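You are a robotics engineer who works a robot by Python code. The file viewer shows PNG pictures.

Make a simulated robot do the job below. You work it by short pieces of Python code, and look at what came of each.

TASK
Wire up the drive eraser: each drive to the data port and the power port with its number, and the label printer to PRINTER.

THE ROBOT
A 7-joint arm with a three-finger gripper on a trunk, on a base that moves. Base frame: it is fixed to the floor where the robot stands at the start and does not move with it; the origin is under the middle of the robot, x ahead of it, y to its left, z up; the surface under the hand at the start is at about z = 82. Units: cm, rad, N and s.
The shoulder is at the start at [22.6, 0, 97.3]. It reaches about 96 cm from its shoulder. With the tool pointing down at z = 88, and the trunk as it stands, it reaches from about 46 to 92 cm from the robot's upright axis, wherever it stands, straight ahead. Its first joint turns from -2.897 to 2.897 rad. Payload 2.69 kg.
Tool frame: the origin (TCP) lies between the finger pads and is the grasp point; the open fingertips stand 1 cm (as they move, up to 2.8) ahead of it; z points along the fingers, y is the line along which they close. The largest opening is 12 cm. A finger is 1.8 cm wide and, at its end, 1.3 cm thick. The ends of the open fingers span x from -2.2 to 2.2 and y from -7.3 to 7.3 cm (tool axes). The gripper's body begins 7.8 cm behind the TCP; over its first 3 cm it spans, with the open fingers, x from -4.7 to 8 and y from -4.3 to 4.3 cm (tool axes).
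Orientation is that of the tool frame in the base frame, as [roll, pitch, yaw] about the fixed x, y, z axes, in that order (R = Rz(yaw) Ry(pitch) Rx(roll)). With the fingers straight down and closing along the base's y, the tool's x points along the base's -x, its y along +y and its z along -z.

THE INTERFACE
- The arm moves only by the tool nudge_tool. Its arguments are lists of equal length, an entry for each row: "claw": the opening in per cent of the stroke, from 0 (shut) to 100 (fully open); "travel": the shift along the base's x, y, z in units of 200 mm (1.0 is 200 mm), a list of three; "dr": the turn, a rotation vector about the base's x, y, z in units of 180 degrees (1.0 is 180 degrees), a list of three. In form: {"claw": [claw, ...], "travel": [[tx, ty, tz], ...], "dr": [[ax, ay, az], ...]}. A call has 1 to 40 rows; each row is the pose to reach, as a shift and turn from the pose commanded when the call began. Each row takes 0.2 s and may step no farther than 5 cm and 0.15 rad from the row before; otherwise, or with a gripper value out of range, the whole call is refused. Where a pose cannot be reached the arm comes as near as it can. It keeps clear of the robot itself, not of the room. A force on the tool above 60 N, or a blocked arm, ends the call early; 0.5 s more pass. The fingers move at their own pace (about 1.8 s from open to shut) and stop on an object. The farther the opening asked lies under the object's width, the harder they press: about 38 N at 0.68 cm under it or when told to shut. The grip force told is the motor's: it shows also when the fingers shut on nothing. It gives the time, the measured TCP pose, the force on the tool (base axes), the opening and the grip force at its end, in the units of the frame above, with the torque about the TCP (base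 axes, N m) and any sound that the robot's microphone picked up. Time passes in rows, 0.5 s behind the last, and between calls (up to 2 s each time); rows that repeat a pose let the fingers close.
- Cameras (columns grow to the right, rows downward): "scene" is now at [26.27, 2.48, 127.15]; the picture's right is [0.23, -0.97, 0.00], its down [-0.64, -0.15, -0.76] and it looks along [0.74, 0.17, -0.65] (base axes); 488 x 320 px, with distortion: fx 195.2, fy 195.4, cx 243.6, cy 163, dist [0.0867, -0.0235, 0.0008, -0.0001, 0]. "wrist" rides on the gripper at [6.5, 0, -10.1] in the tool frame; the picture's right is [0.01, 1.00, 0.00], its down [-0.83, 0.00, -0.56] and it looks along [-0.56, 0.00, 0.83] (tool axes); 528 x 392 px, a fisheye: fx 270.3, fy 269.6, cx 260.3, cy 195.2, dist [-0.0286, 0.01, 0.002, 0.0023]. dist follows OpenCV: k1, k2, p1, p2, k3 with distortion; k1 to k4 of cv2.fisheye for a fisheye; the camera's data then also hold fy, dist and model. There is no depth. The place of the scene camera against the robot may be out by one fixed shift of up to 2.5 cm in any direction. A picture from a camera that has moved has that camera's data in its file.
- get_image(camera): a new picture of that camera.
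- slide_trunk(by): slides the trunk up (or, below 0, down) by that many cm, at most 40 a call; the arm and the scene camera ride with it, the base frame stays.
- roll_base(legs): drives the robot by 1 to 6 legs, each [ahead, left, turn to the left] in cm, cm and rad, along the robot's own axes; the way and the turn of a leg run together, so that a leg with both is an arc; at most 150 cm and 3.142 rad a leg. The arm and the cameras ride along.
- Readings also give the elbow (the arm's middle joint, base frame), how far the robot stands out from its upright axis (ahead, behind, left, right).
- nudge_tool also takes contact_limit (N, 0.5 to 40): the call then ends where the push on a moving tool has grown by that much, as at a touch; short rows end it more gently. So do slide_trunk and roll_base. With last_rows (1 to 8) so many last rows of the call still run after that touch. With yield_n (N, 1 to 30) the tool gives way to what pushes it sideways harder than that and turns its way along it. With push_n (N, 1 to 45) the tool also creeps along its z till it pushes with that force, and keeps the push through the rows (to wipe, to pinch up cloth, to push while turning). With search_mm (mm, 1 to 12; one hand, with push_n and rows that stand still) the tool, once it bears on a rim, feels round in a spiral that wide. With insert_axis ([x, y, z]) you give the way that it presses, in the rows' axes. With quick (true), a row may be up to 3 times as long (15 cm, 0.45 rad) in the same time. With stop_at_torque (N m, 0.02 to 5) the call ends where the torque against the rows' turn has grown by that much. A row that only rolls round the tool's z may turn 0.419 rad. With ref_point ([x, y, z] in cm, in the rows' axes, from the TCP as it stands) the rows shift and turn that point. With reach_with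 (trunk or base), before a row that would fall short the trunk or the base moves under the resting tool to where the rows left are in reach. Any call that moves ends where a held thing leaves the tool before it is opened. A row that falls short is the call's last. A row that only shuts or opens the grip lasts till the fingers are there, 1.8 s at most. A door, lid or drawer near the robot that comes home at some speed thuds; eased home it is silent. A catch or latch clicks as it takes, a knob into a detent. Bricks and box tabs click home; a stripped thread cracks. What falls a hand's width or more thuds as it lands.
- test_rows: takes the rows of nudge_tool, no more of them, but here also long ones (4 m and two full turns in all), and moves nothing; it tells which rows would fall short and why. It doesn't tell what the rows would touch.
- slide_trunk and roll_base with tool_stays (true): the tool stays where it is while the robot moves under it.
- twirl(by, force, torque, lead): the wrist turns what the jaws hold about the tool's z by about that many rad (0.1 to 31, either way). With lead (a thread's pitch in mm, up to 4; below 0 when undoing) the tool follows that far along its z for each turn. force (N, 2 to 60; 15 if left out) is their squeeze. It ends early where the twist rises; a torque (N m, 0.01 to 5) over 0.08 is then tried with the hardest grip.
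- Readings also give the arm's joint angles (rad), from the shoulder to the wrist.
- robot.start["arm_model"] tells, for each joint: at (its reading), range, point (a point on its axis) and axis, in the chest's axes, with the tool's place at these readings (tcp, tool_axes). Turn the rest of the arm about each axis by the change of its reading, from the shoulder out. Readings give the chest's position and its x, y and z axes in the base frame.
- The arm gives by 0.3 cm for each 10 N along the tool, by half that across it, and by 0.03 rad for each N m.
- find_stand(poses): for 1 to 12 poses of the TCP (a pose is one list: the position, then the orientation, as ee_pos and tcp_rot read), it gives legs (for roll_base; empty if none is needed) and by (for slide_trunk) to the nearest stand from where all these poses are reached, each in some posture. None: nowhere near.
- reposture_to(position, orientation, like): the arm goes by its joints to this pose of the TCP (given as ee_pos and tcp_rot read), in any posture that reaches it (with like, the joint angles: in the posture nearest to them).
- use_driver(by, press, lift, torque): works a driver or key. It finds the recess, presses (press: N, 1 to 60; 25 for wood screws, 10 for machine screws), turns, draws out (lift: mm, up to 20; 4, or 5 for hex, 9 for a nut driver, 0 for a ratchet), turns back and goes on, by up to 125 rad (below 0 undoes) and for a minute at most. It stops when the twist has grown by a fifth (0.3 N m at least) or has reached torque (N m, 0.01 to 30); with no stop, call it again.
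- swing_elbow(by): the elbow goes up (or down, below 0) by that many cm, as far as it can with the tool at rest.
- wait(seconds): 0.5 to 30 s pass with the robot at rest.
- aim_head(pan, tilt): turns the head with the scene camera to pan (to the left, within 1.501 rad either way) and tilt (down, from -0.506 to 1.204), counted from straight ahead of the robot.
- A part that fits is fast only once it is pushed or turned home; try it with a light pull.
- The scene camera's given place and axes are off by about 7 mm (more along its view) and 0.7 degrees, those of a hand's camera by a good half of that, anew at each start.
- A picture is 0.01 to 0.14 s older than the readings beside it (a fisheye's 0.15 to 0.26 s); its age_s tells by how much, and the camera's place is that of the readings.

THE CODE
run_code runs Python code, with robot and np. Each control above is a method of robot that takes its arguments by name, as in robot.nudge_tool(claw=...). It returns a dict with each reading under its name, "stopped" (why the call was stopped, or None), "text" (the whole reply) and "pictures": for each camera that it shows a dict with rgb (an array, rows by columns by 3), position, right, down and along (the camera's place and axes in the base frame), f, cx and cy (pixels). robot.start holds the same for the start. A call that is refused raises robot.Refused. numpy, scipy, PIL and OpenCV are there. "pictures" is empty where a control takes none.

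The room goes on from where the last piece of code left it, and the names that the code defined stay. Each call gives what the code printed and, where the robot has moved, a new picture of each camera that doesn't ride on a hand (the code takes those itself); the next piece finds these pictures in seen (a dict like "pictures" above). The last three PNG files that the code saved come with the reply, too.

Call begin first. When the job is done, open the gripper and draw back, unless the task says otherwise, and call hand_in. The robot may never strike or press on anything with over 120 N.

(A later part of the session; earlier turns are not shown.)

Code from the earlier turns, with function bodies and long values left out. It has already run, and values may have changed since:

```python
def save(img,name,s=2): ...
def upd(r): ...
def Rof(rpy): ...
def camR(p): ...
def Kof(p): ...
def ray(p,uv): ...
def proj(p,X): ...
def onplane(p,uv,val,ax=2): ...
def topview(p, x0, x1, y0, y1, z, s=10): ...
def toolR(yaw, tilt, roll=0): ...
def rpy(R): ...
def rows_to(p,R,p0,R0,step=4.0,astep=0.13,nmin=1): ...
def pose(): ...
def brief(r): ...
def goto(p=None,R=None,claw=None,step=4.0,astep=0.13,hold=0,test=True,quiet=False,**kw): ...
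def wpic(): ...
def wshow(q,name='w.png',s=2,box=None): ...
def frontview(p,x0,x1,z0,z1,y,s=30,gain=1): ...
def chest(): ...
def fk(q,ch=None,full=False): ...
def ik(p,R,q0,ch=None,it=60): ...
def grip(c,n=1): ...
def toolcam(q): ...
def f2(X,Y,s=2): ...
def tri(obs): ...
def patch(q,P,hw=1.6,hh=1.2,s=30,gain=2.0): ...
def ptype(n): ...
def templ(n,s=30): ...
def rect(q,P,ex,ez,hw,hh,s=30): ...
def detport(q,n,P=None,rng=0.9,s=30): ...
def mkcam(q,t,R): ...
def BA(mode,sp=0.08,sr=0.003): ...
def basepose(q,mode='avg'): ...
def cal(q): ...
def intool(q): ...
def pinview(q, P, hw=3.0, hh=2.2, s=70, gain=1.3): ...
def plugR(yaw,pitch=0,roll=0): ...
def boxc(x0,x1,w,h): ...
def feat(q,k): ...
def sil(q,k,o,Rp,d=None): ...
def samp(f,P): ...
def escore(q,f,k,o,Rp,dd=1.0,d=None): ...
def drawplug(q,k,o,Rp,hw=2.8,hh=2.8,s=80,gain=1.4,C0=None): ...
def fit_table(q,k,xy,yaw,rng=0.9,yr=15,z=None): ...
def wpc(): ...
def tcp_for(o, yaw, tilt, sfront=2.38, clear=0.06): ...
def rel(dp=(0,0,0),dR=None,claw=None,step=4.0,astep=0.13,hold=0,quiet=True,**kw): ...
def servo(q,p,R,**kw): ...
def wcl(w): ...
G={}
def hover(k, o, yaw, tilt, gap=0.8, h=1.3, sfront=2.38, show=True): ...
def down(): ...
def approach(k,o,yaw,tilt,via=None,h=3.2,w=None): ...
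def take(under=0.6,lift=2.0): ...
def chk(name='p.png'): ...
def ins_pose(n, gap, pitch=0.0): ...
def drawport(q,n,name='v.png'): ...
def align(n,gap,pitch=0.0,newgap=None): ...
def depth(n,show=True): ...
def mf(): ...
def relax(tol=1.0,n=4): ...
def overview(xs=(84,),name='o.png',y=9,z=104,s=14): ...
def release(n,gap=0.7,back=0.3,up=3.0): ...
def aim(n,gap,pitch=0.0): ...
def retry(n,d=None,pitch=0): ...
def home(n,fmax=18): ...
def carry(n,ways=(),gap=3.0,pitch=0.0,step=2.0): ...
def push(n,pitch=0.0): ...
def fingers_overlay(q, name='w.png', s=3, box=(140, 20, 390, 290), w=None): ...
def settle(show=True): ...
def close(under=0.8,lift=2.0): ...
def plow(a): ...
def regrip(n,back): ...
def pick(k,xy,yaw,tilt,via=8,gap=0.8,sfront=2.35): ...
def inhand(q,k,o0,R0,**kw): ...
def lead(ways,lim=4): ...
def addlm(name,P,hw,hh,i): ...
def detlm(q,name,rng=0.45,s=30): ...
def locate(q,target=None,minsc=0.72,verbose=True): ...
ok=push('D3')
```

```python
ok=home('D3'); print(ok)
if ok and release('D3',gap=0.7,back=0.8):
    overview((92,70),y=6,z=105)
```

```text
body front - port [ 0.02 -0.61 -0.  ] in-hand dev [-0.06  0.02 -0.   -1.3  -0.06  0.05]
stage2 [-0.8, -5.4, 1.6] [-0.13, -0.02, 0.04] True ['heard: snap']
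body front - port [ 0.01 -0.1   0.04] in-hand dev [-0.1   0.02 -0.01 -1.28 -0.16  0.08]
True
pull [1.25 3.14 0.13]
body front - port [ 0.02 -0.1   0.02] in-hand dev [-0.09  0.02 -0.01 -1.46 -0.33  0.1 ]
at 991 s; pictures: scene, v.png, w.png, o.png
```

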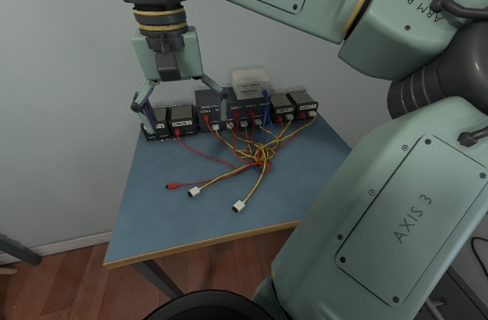

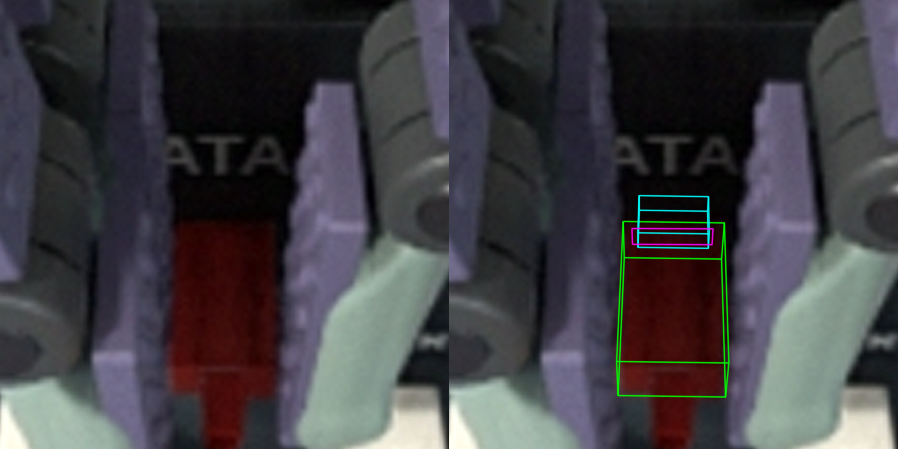

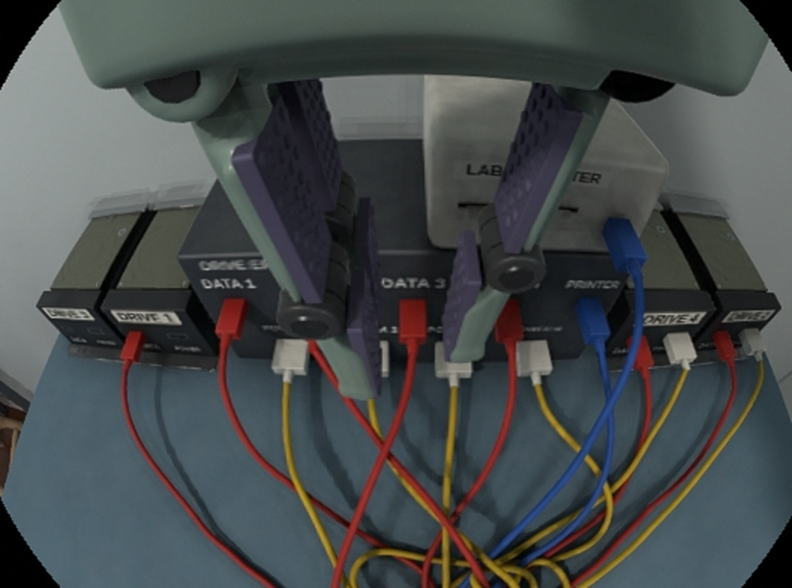

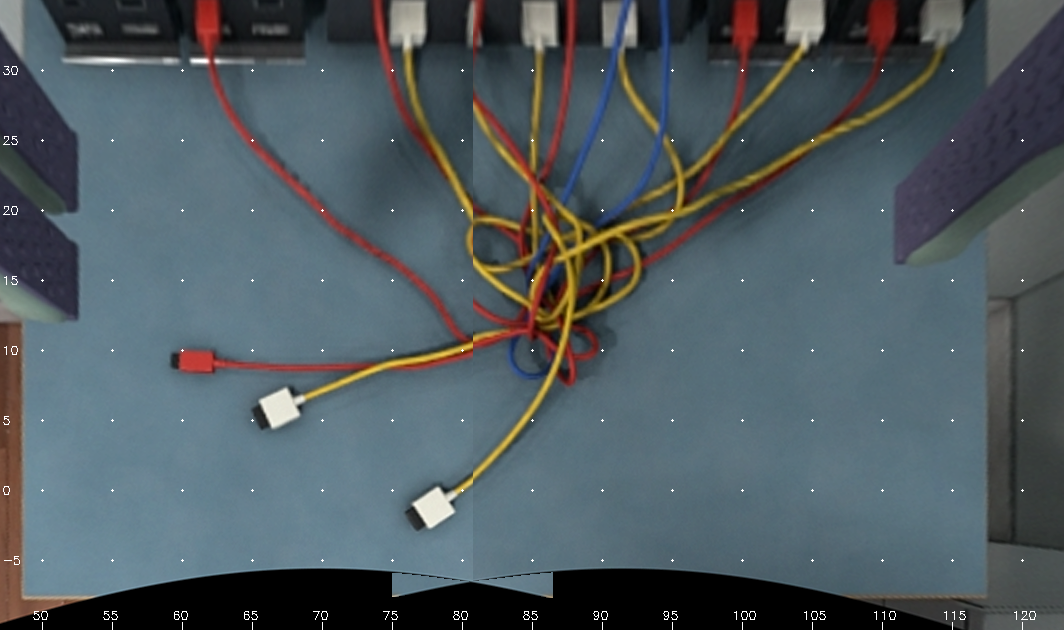

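```python
pick('r',(59.9,9.2),177,4,via=14,gap=0.8,sfront=2.4)
```

```text
q [0.904, 1.758, -1.312, 2.096, 1.885, -1.621, -0.283] elbow [96.47, -6.26, 106.17]
fit [59.99  9.27 82.4 ] 176.5 0.6
fit [60.07  9.29 82.4 ] 176.7 0.5 corr [ 0.04 -0.1  -0.05]
at 997 s; pictures: scene, p0.png, p.png, w.png
```

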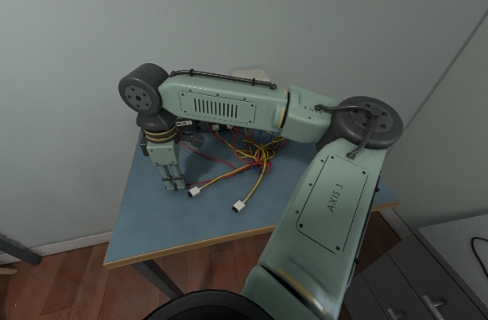

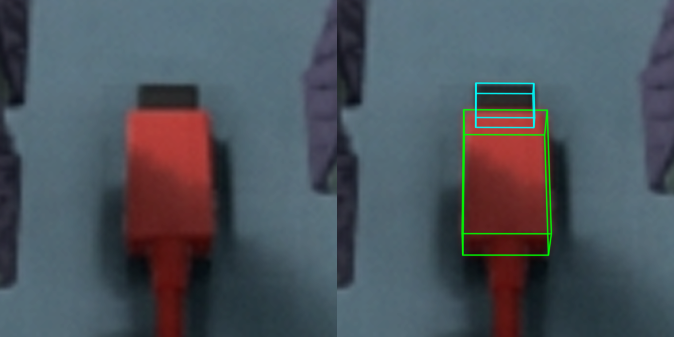

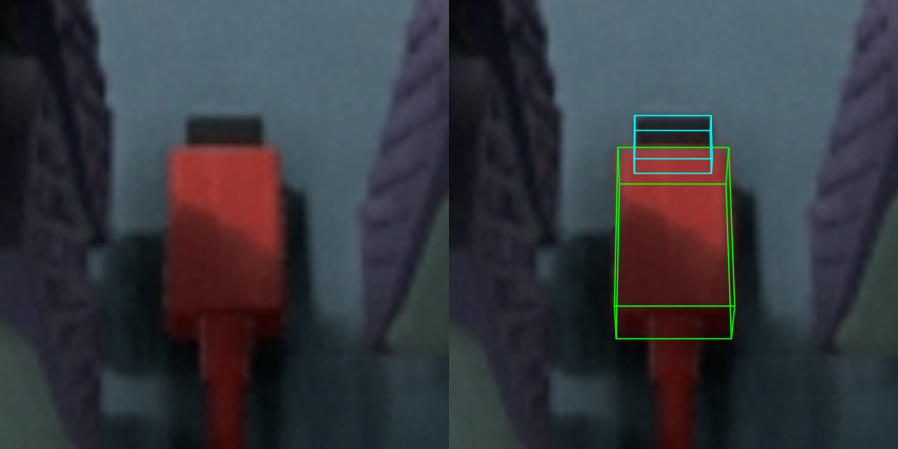

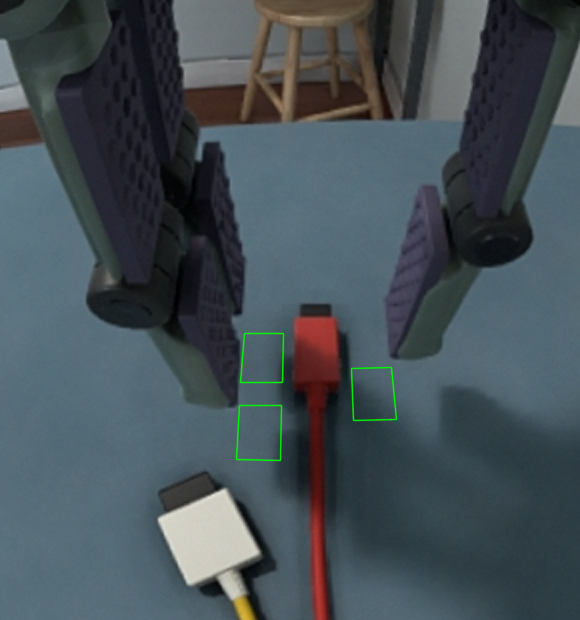

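```python
take(under=0.7,lift=2.5)
ok=lead([(60,17,88,165),(56,23,88,155),(53,25.5,88,145)],lim=3.5)
print(ok,mf())
if ok:
    ok=lead([(52.8,26.3,88,90)],lim=3.5); print(mf())
wshow(wpc(),s=1.5)
```

```text
touch z-target -0.13 [0.6, -1.3, -0.2] True
last corr [-0.08  0.03  0.  ] oT [-2.41  0.03  2.76]
w 1.37 ff 25.8 F [0.0, -0.2, -0.3]
in hand [-2.38  0.03  2.77] dev [-0.03  0.02 -0.01  0.03 -0.42  0.02] score 0.43
way [60.12, 17.08, 88.12] F [0.9, -0.4, 0.2] w 1.37 []
way [56.01, 23.02, 88.0] F [0.2, 0.6, -1.1] w 1.37 []
way [52.85, 25.53, 87.86] F [0.4, -0.5, 0.0] w 1.37 []
True [ 0.06  0.48 -0.29]
way [52.91, 26.34, 88.09] F [-0.2, 0.2, -0.1] w 1.37 []
[ 0.43  0.03 -0.13]
at 1018 s; pictures: scene, p.png, w.png
```

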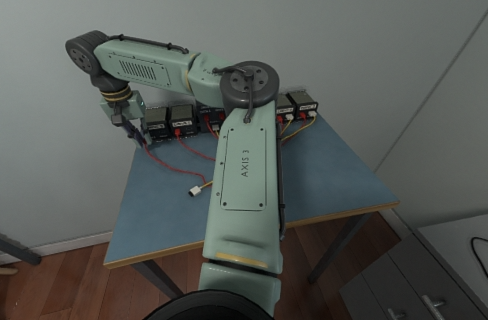

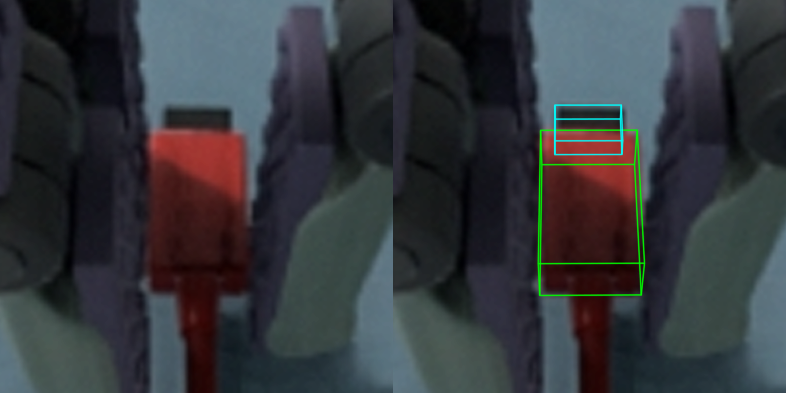

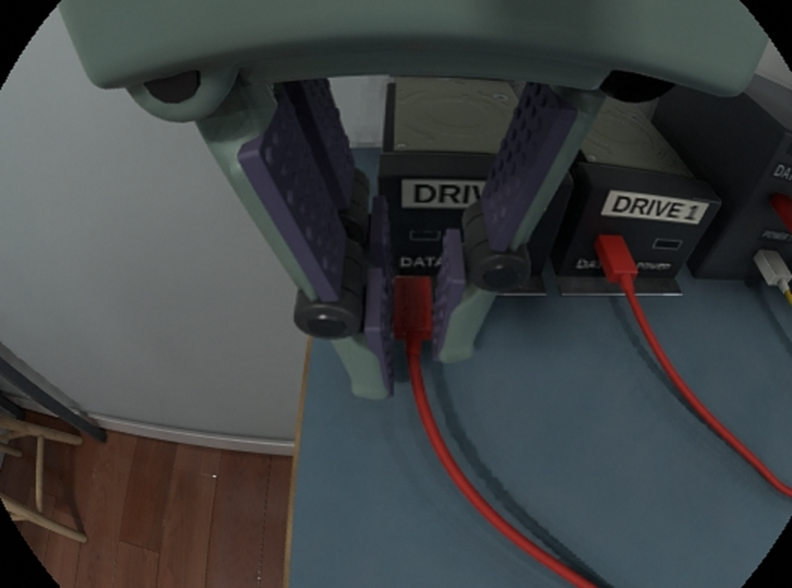

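```python
carry('d3D',gap=2.2)
ok=push('d3D'); print(ok)
if ok and release('d3D',gap=0.7,back=0.5):
    overview((70,92),y=6,z=105)
```

```text
F [-0.3, 0.3, 0.2] w 1.37 q [0.401, 1.845, -1.578, 1.367, 1.785, -1.583, 0.962]
marks [('d1P', 0.86), ('L30', 0.94), ('L31', 0.83), ('L10', 0.92), ('L11', 0.96), ('L12', 0.94)] shift [ 0.06 -0.13  0.01] res px 0.25
in-hand dev [-0.06  0.02 -0.   -0.53 -0.25 -0.04] 0.33 | corr [-0.21  0.04  0.03] rot [0.23 0.17 0.27]
aim [0.03 0.04 0.01]
body front - port [ 0.03 -1.05 -0.11] in-hand dev [-0.06  0.02 -0.01 -0.51 -0.3   0.02]
stage1 [-1.1, -0.9, -0.2] True []
body front - port [-0.08 -0.62  0.06] in-hand dev [-0.02  0.02 -0.   -0.71 -0.11  0.02]
body front - port [-0.07 -0.65  0.13] in-hand dev [-0.02  0.02 -0.   -0.58 -0.09  0.01]
body front - port [ 0.02 -0.71  0.04] in-hand dev [-0.02  0.02 -0.   -0.55 -0.1   0.05]
stage1 [-1.3, -0.5, 2.1] [0.05, 0.03, 0.03] True
body front - port [ 0.05 -0.44  0.01] in-hand dev [-0.03  0.02 -0.   -0.56 -0.16  0.03]
body front - port [ 0.06 -0.44  0.01] in-hand dev [-0.02  0.02 -0.   -0.64 -0.14  0.01]
stage2 [-1.4, -2.7, 2.3] [0.01, 0.04, 0.08] True ['heard: snap']
body front - port [ 0.01 -0.09  0.07] in-hand dev [-0.03  0.02 -0.   -1.14 -0.16  0.04]
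True
pull [-1.51  2.66 -0.6 ]
body front - port [-0.01 -0.09  0.07] in-hand dev [-0.03  0.02 -0.   -0.98 -0.22  0.05]
at 1049 s; pictures: scene, v.png, w.png, o.png
```

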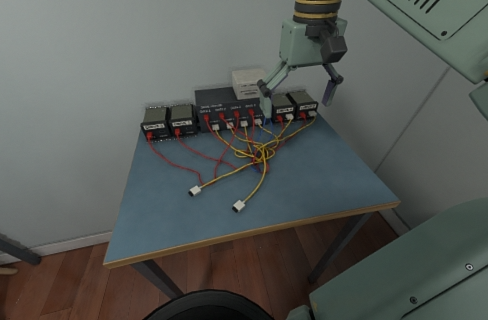

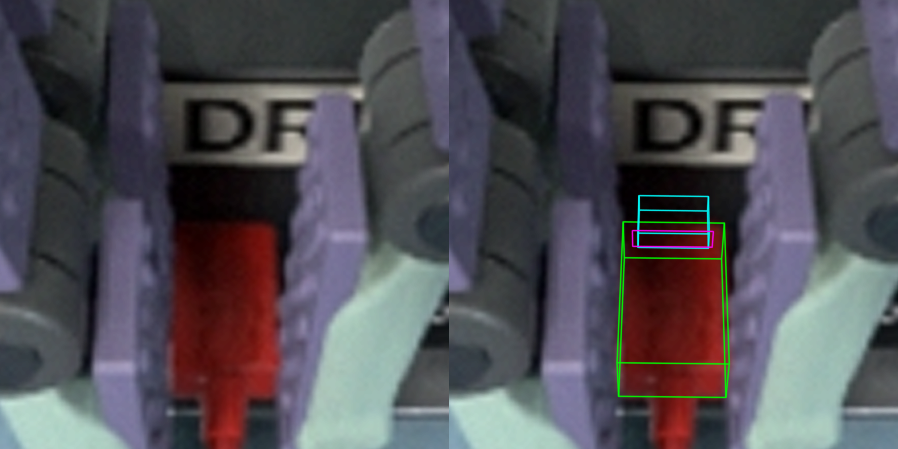

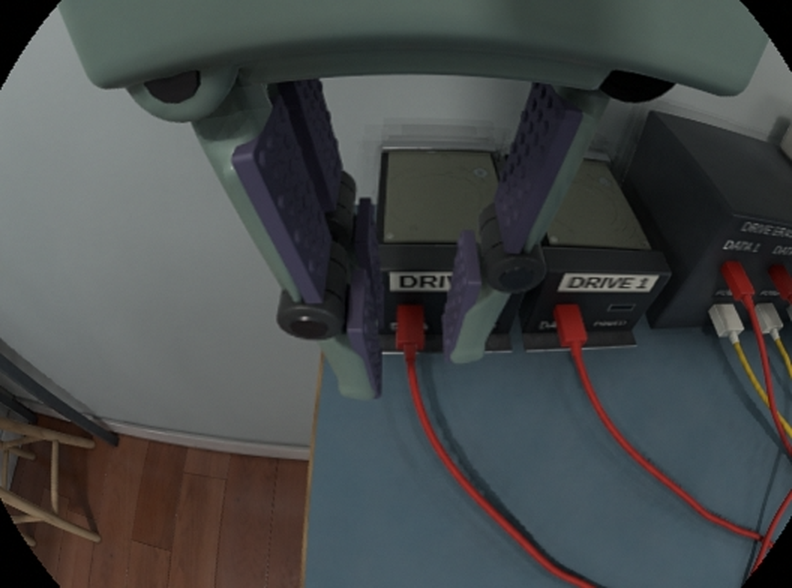

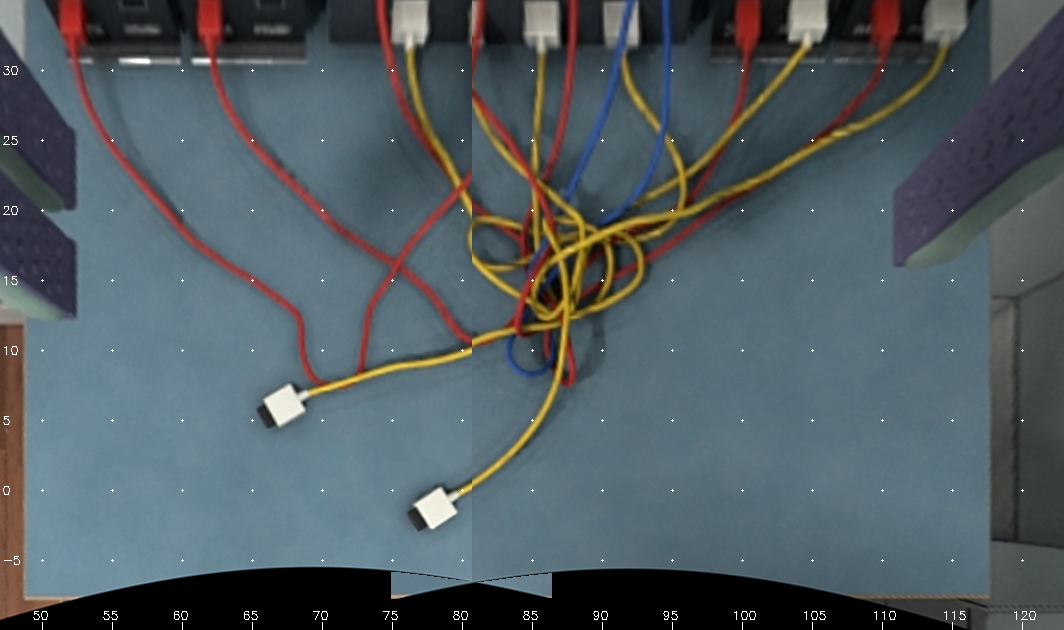

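```python
goto([75,6,102],toolR(150,4),claw=40,quiet=True)
pick('w',(66.2,5.4),208,4,via=14,gap=0.7,sfront=2.35)
```

```text
q [1.079, 1.742, -1.276, 2.154, 1.943, -1.672, -0.93] elbow [100.4, -10.95, 105.75]
fit [66.18  5.71 82.42] 209.0 0.81
fit [66.36  5.69 82.42] 209.1 0.73 corr [ 0.03  0.06 -0.02]
at 1057 s; pictures: scene, p0.png, p.png, w.png
```

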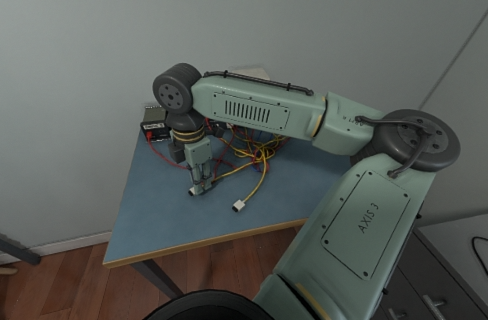

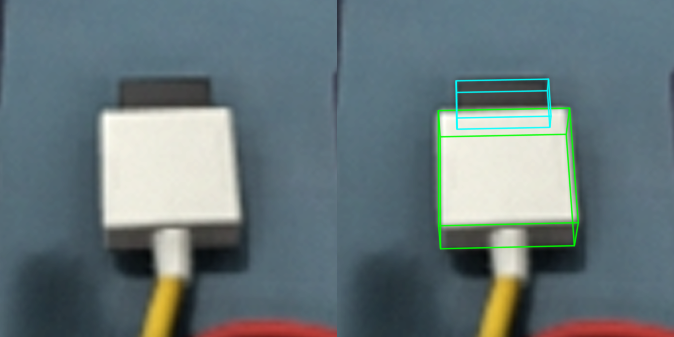

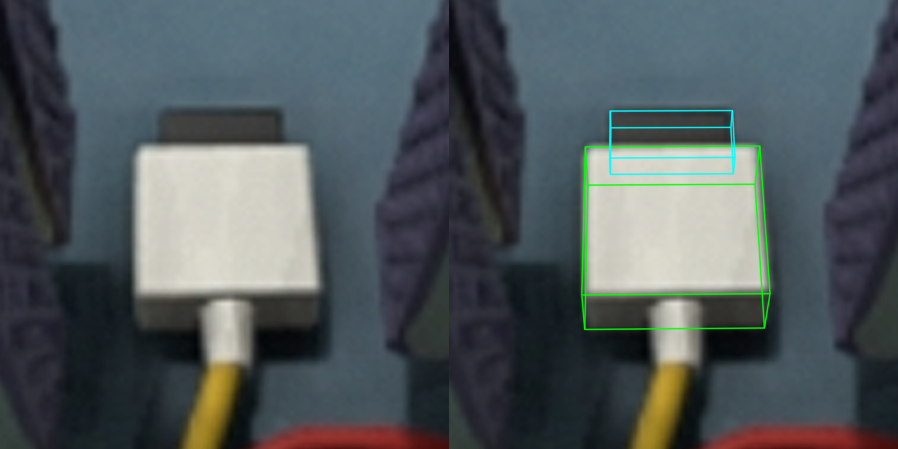

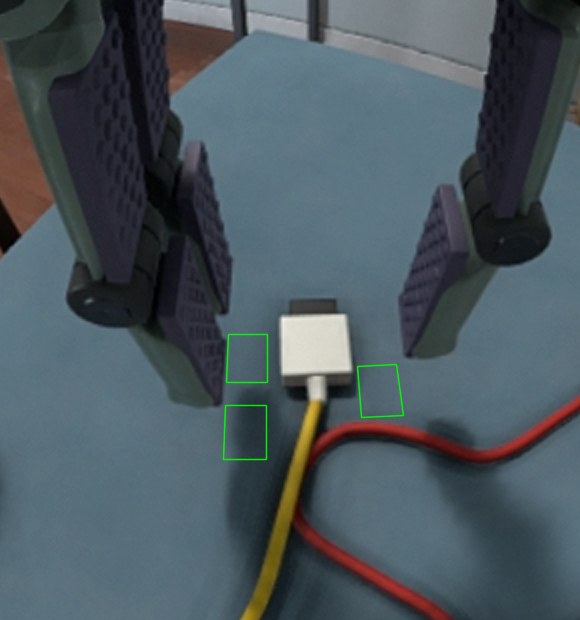

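```python
take(under=0.8,lift=3)
ok=lead([(66,12,91,180),(60,20,91,160),(57,25,89.5,140)],lim=3.5)
print(ok,mf())
if ok:
    ok=lead([(57.2,25.5,88.5,90)],lim=3.5); print(mf())
wshow(wpc(),s=1.5)
```

```text
touch z-target 0.05 [0.1, 0.3, 0.9] True
last corr [ 0.02 -0.04  0.  ] oT [-2.38  0.04  2.73]
w 2.18 ff 36.3 F [-0.8, 0.5, -0.4]
in hand [-2.37  0.02  2.72] dev [-0.    0.02 -0.   -0.26  0.22 -0.04] score 0.61
way [65.82, 11.98, 91.03] F [0.8, -0.2, -0.2] w 2.18 []
way [60.24, 19.98, 91.0] F [1.2, 0.0, -0.7] w 2.18 []
way [57.12, 25.11, 89.66] F [1.3, -0.6, -0.2] w 2.18 []
True [ 1.79 -0.18  0.21]
way [57.17, 25.59, 88.42] F [1.9, -0.9, -0.6] w 2.23 []
[ 1.75 -0.78  0.33]
at 1077 s; pictures: scene, p.png, w.png
```

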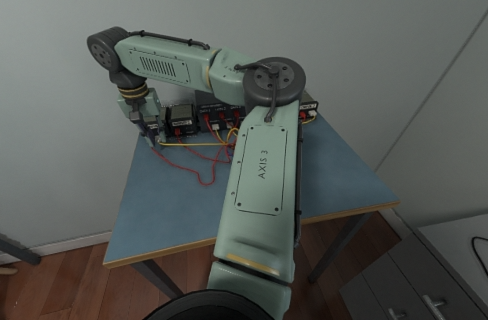

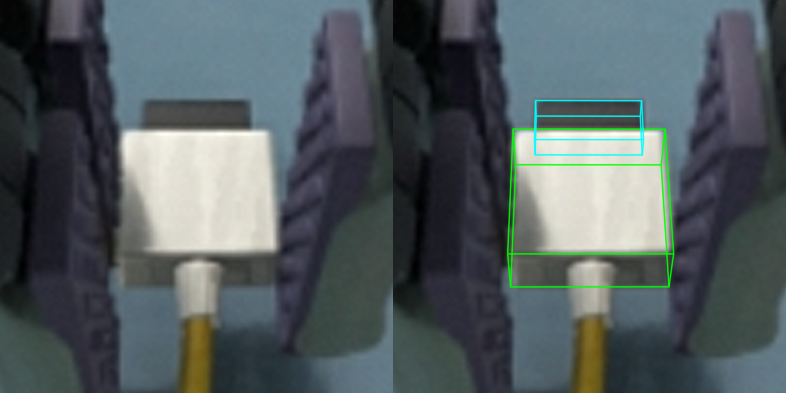

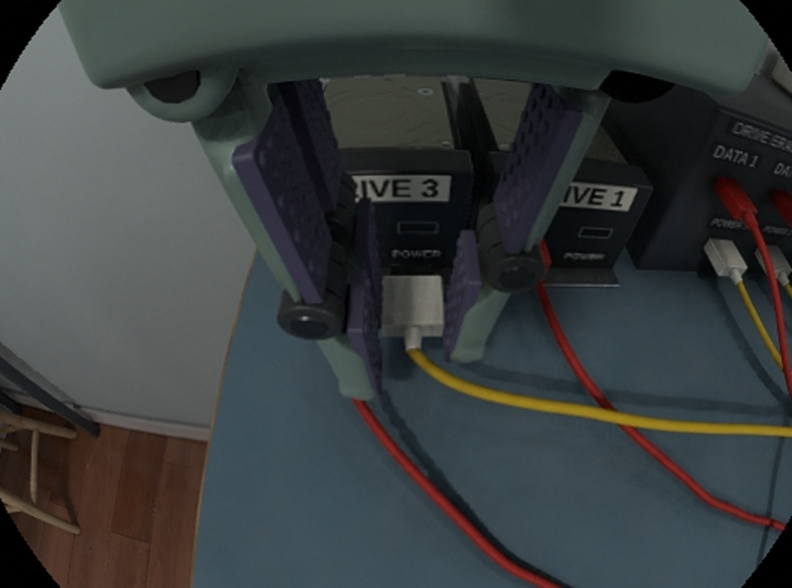

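```python
lead([(60,22,88,130),(62,21,86,150)],lim=3.5); print(mf())
r=rel([0,0,-1.5],step=0.1,contact_limit=2); print(r['ee_pos'],r['stopped'])
grip(wcl(3.2),2); rel([0,0,5],step=1)
overview((68,94),y=8,z=105)
goto([86,12,101],toolR(90,-3),hold=3,quiet=True); q=wpc()
im=rect(q,[85,17,83.5],[1,0,0],[0,1,0],12,11,40); save(np.clip(im*1.6,0,255).astype(np.uint8),'k.png',1)
```

```text
way [59.84, 21.8, 87.97] F [-0.4, 0.1, 0.3] w 2.19 []
way [62.01, 21.07, 85.96] F [0.0, 0.3, -0.1] w 2.19 []
[-0.14 -0.36 -0.24]
[61.98, 21.28, 85.0] stopped in row 12: the force on the tool changed by as much as was asked; the commanded pose now lies on the row's line, as far along as the tool got
at 1094 s; pictures: scene, o.png, k.png
```

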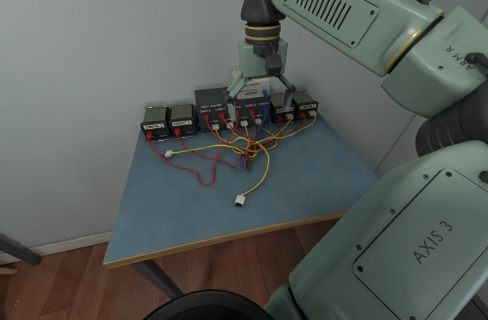

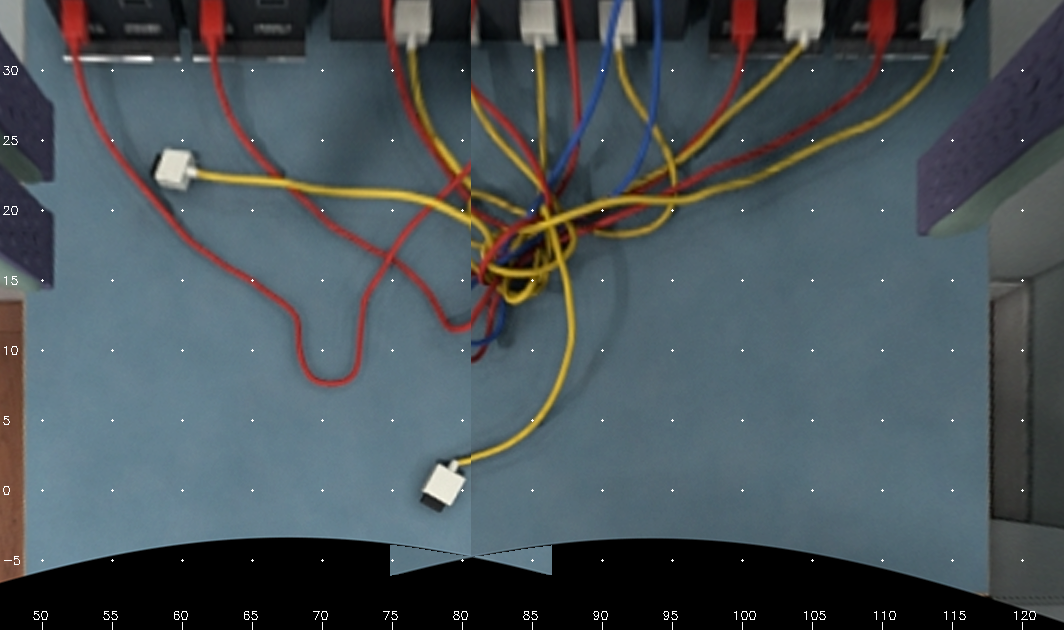

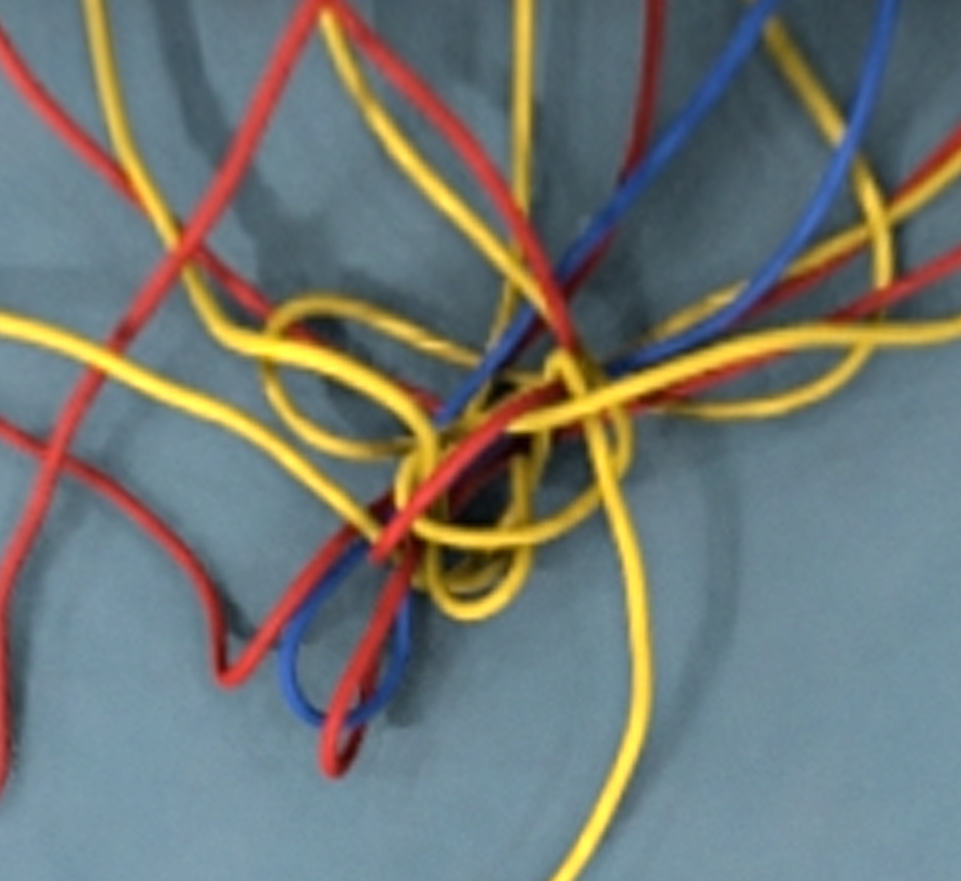

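```python
goto([66,18,102],toolR(130,4),claw=40,quiet=True)
pick('w',(58.7,23.0),165,4,via=14,gap=0.7,sfront=2.35)
```

```text
q [0.665, 1.719, -1.367, 1.62, 1.754, -1.696, -0.323] elbow [90.37, -0.45, 104.34]
fit [58.55 22.98 82.42] 159.3 0.71
fit [58.42 23.04 82.42] 159.1 0.61 corr [-0.    0.16 -0.17]
at 1100 s; pictures: scene, p0.png, p.png, w.png
```

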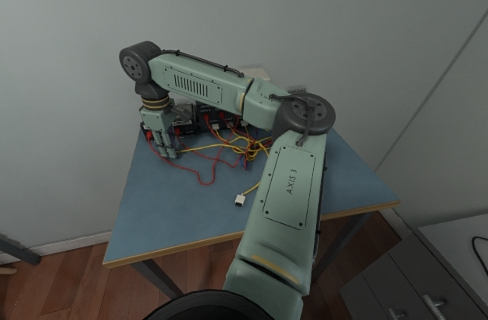

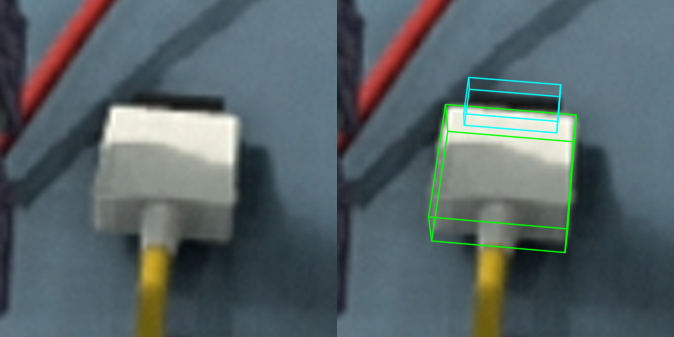

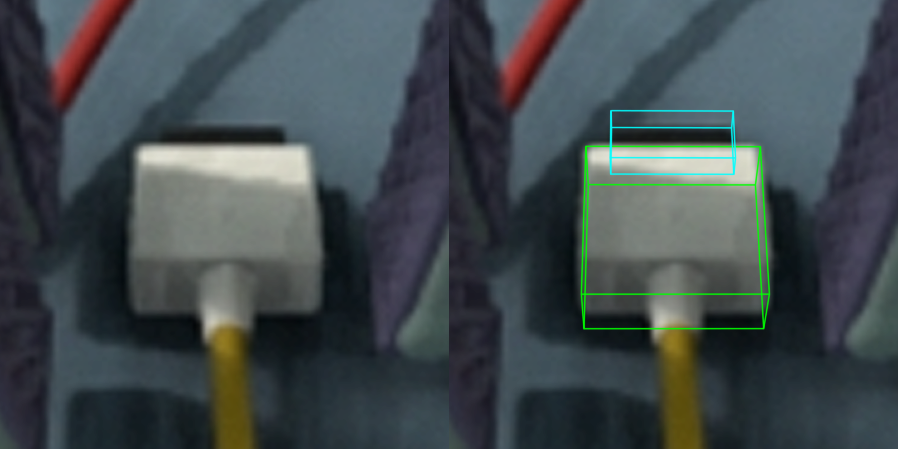

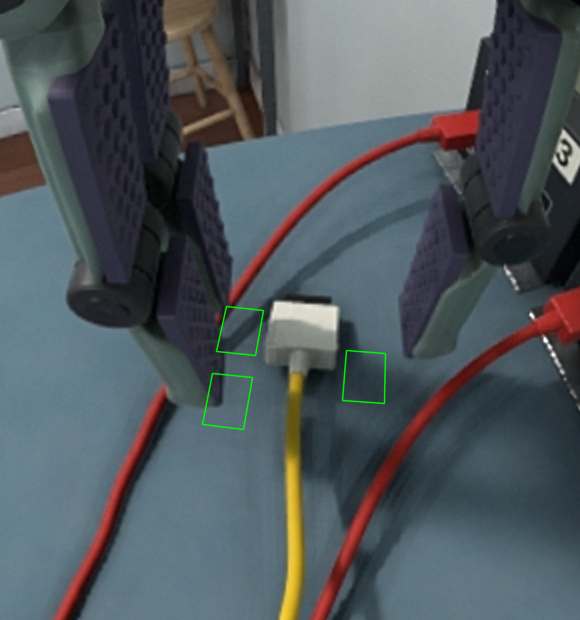

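```python
f=plugR(G['yaw'])[:,0]; rel(-0.35*f,hold=1)
r=rel([0,0,-1.0],step=0.15,contact_limit=3); print(r['stopped'],r['ee_pos'][2]-G['p'][2])
r=grip(wcl(1.4),3); print(r['gripper_width'],r['finger_force'])
r=rel([0,0,4],step=0.7); F0=mf(); print(F0)
for P in [(59,24,90),(57.5,25,90),(56.5,25.5,90),(55.5,26,90),(54.5,26.3,90)]:
    r=goto(P,toolR(150,4),step=0.3,quiet=True,contact_limit=2.5); F=mf(); print(r['ee_pos'],F,round(np.linalg.norm(F),1),r['stopped'],[l for l in r['text'].split('\n') if 'heard' in l])
    if np.linalg.norm(F)>3.3: break
wshow(wpc(),s=1.5)
```

```text
None 0.2533076980406008
2.21 36.6
[-0.22  0.5   0.13]
[59.13, 24.03, 90.11] [ 1.05 -0.33 -0.47] 1.2 None []
[57.53, 25.05, 90.02] [ 1.33 -0.03 -0.15] 1.3 None []
[56.37, 25.52, 89.98] [ 1.65 -0.71 -0.19] 1.8 None []
[55.69, 25.88, 89.98] [ 1.86 -0.53 -0.31] 2.0 None []
[54.6, 26.31, 90.11] [ 2.26 -0.31 -0.49] 2.3 None []
at 1117 s; pictures: scene, w.png
```

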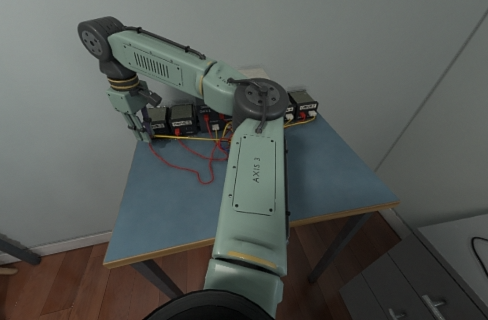

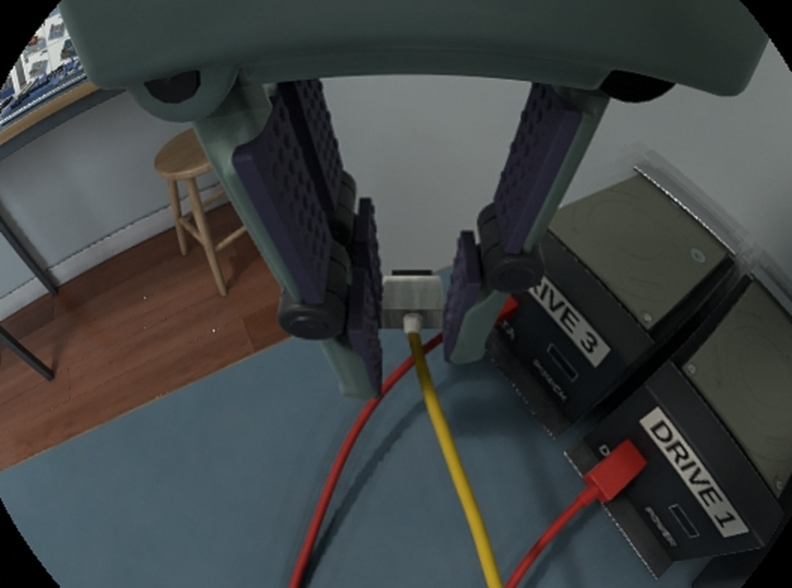

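```python
def probe(Ps,yaw=160,fm=3.4):
    for P in Ps:
        r=goto(P,toolR(yaw,4),step=0.5,quiet=True,contact_limit=2.5); F=(mf()+mf())/2; print(r['ee_pos'],F,round(np.linalg.norm(F),1),r['stopped'],[l for l in r['text'].split('\n') if 'heard' in l])
        if np.linalg.norm(F)>fm: break
probe([(53,26.3,90),(51.5,26.3,90),(50.3,26.3,90)])
probe([(54.6,26.3,90),(57.5,25,90),(60,24,90)],fm=9)
```

```text
[52.77, 26.32, 90.16] [ 3.03 -0.49 -0.52] 3.1 None []
[51.69, 26.38, 89.89] [ 3.43 -0.23 -0.34] 3.5 None []
[54.66, 26.44, 89.86] [ 0.36 -0.27 -0.16] 0.5 None []
[57.3, 24.83, 90.0] [-0.11  0.15  0.01] 0.2 None []
[60.07, 23.92, 90.0] [ 0.   -0.08 -0.02] 0.1 None []
at 1130 s; pictures: scene
```

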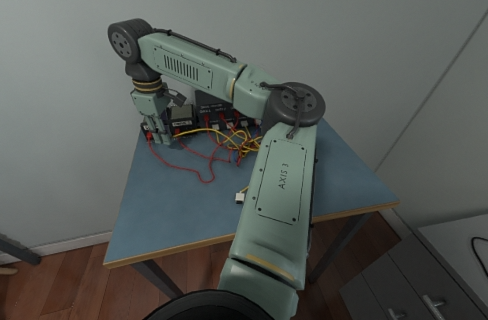

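```python
lead([(58,17,90,180),(58.5,11,86.5,192)],lim=3)
r=rel([0,0,-2],step=0.1,contact_limit=2); print(r['ee_pos'],bool(r['stopped']))
grip(wcl(3.4),2); rel([0,0,3],step=1)
pick('w',(56.0,10.5),192,4,via=None,gap=0.7,sfront=2.35)
```

```text
way [57.94, 16.92, 89.99] F [-0.1, 0.1, 0.4] w 2.21 []
way [58.73, 11.11, 86.58] F [0.1, 0.4, -0.7] w 2.21 []
[58.44, 11.08, 85.14] True
q [0.745, 1.689, -1.281, 1.979, 1.838, -1.724, -0.499] elbow [92.55, -2.3, 103.47]
fit [55.93 10.64 82.42] 202.0 0.87
fit [55.99 10.52 82.42] 202.0 0.75 corr [-0.02  0.02 -0.09]
at 1145 s; pictures: scene, p0.png, p.png, w.png
```

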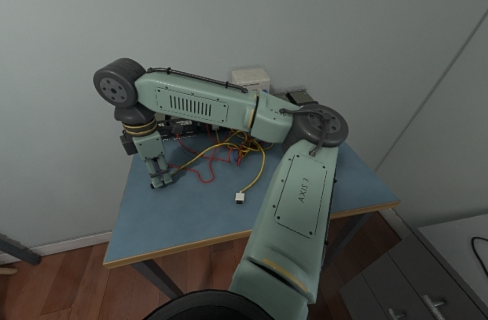

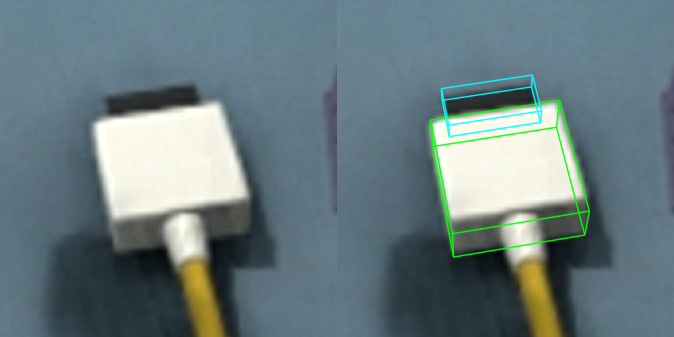

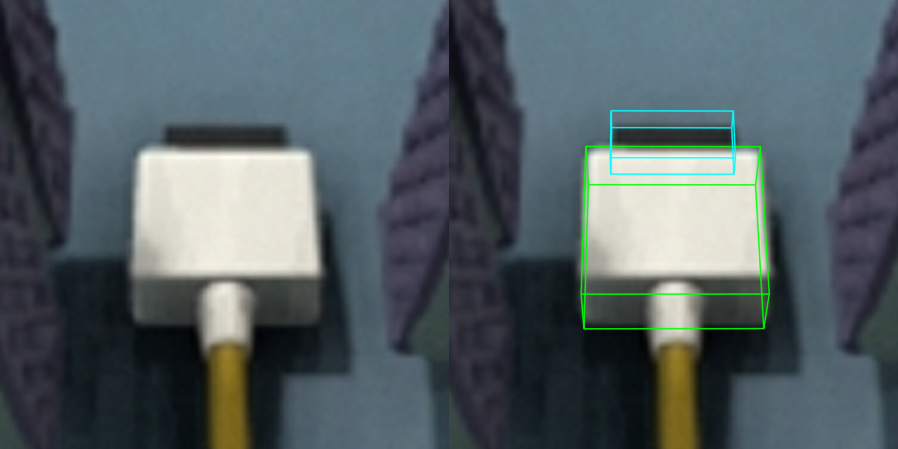

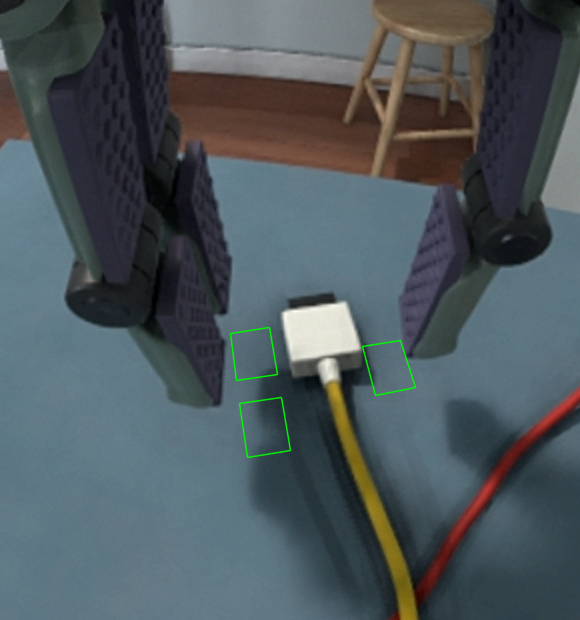

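```python
f=plugR(G['yaw'])[:,0]; rel(-0.12*f,hold=1)
r=rel([0,0,-(1.3-0.5)],step=0.15,contact_limit=3,hold=1); print(r['stopped'],r['ee_pos'][2]-G['p'][2])
r=grip(wcl(2.2-0.15),3); print(r['gripper_width'],r['finger_force'])
r=rel([0,0,-0.9],step=0.05,contact_limit=7); print(r['stopped'],r['ee_pos'][2]-G['p'][2],r['force'])
r=grip(wcl(1.4),3); print(r['gripper_width'],r['finger_force'],mf())
q=wpc(); o,yaw,sc=fit_table(q,'w',G['o'],G['yaw'],rng=0.3,yr=0); print(o,yaw,sc,'tcp z above plan',q['tcp'][2]-G['p'][2])
save(drawplug(q,'w',o,plugR(yaw)),'p.png',1); print(q['Rt'].T@(o-q['tcp']))
```

```text
None 0.6333076980406105
2.21 7.5
stopped in row 14: the force on the tool changed by as much as was asked; the commanded pose now lies on the row's line, as far along as the tool got 0.013307698040605942 [1.0, 0.1, 0.5]
2.21 35.1 [0.04 0.11 0.34]
[55.98 10.51 82.42] 200.62664519038606 0.6162907666179358 tcp z above plan 0.05558784789927529
[-2.48 -0.02  2.8 ]
at 1153 s; pictures: scene, p.png
```

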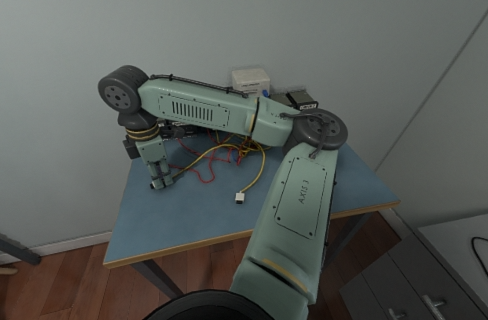

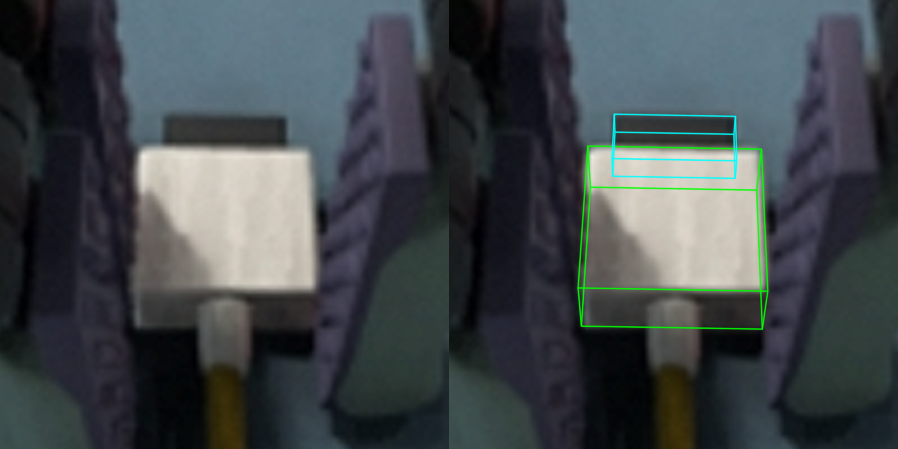

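```python
oT=q['Rt'].T@(o-q['tcp']); oT[1]=0; oT[2]=2.77; G['oT0'],G['RT0']=oT,toolR(0,4).T@plugR(0)
rel([0,0,3],step=0.5,hold=2); chk()
if lead([(58,17,91,170),(57.5,23,90,125),(57.3,25.5,88.5,90)],lim=3):
    carry('d3P',gap=2.5); print(mf())
wshow(wpc(),s=1.5)
```

```text
in hand [-2.47  0.    2.77] dev [-0.01  0.02 -0.   -0.62  0.01  0.11] score 0.51
way [57.88, 17.08, 91.09] F [0.0, -0.1, 0.2] w 2.21 []
way [57.72, 22.93, 89.93] F [-0.1, 0.6, -0.3] w 2.21 []
way [57.15, 25.48, 88.42] F [0.3, -0.4, 0.1] w 2.21 []
F [1.3, -0.7, 0.3] w 2.21 q [0.489, 1.798, -1.504, 1.412, 1.733, -1.637, 0.925]
marks [('d1P', 0.86), ('L32', 0.93), ('L11', 0.93), ('L12', 0.92)] shift [ 0.03 -0.06 -0.08] res px 0.17
in-hand dev [-0.04  0.02 -0.   -0.29 -0.09  0.05] 0.58 | corr [-0.22 -0.01 -0.07] rot [ 0.5   0.25 -0.29]
aim [ 0.1  -0.06  0.02]
aim [-0.03  0.    0.02]
[ 0.51 -0.37 -0.14]
at 1167 s; pictures: scene, p.png, v.png, w.png
```

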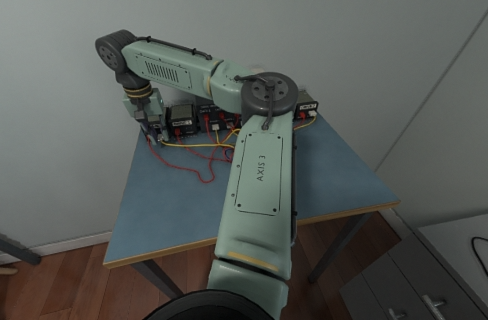

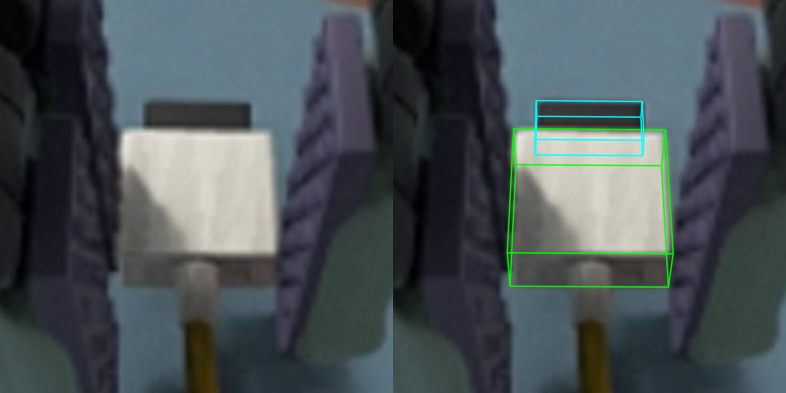

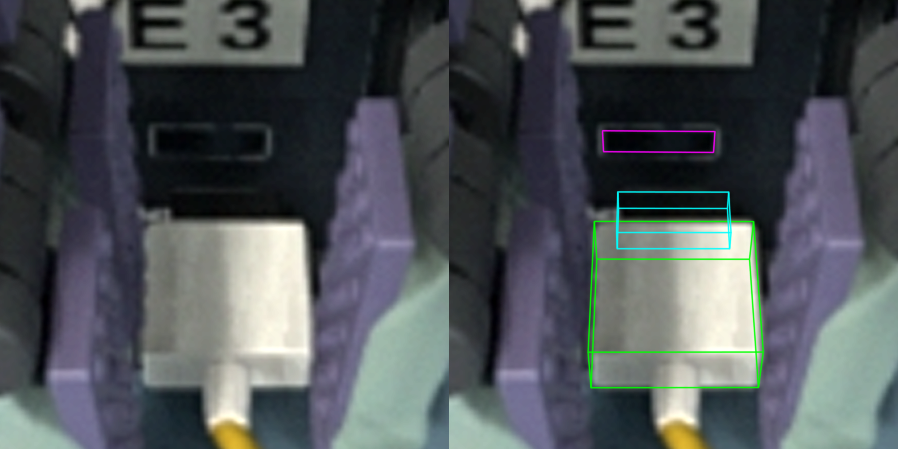

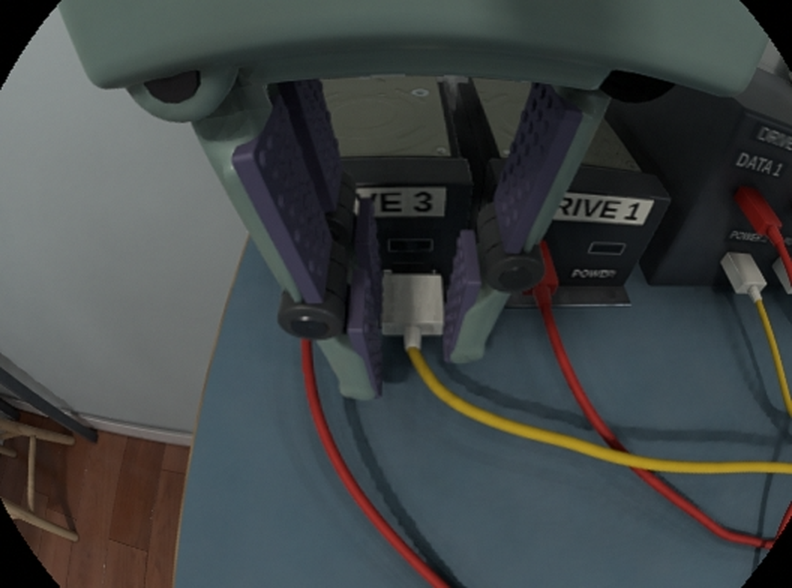

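```python
ok=push('d3P'); print(ok)
if ok and release('d3P',gap=0.6,back=0.4):
    overview((70,92),y=7,z=105)
```

```text
body front - port [-0.03 -1.06  0.03] in-hand dev [-0.04  0.02 -0.   -0.25 -0.04  0.08]
stage1 [0.7, -0.5, 0.0] True []
body front - port [-0.05 -0.59 -0.01] in-hand dev [-0.04  0.02 -0.01 -0.23 -0.51  0.07]
body front - port [-0.05 -0.59 -0.01] in-hand dev [-0.04  0.02 -0.01 -0.29 -0.51  0.03]
stage2 [1.3, -4.3, -0.5] [-0.08, -0.03, 0.05] True ['heard: snap']
body front - port [-0.04 -0.02 -0.02] in-hand dev [-0.04  0.02 -0.01 -0.33 -1.08  0.01]
True
pull [ 0.55  2.61 -0.06]
body front - port [-0.04 -0.02 -0.01] in-hand dev [-0.04  0.02 -0.01 -0.49 -1.14 -0.06]
at 1191 s; pictures: scene, v.png, w.png, o.png
```

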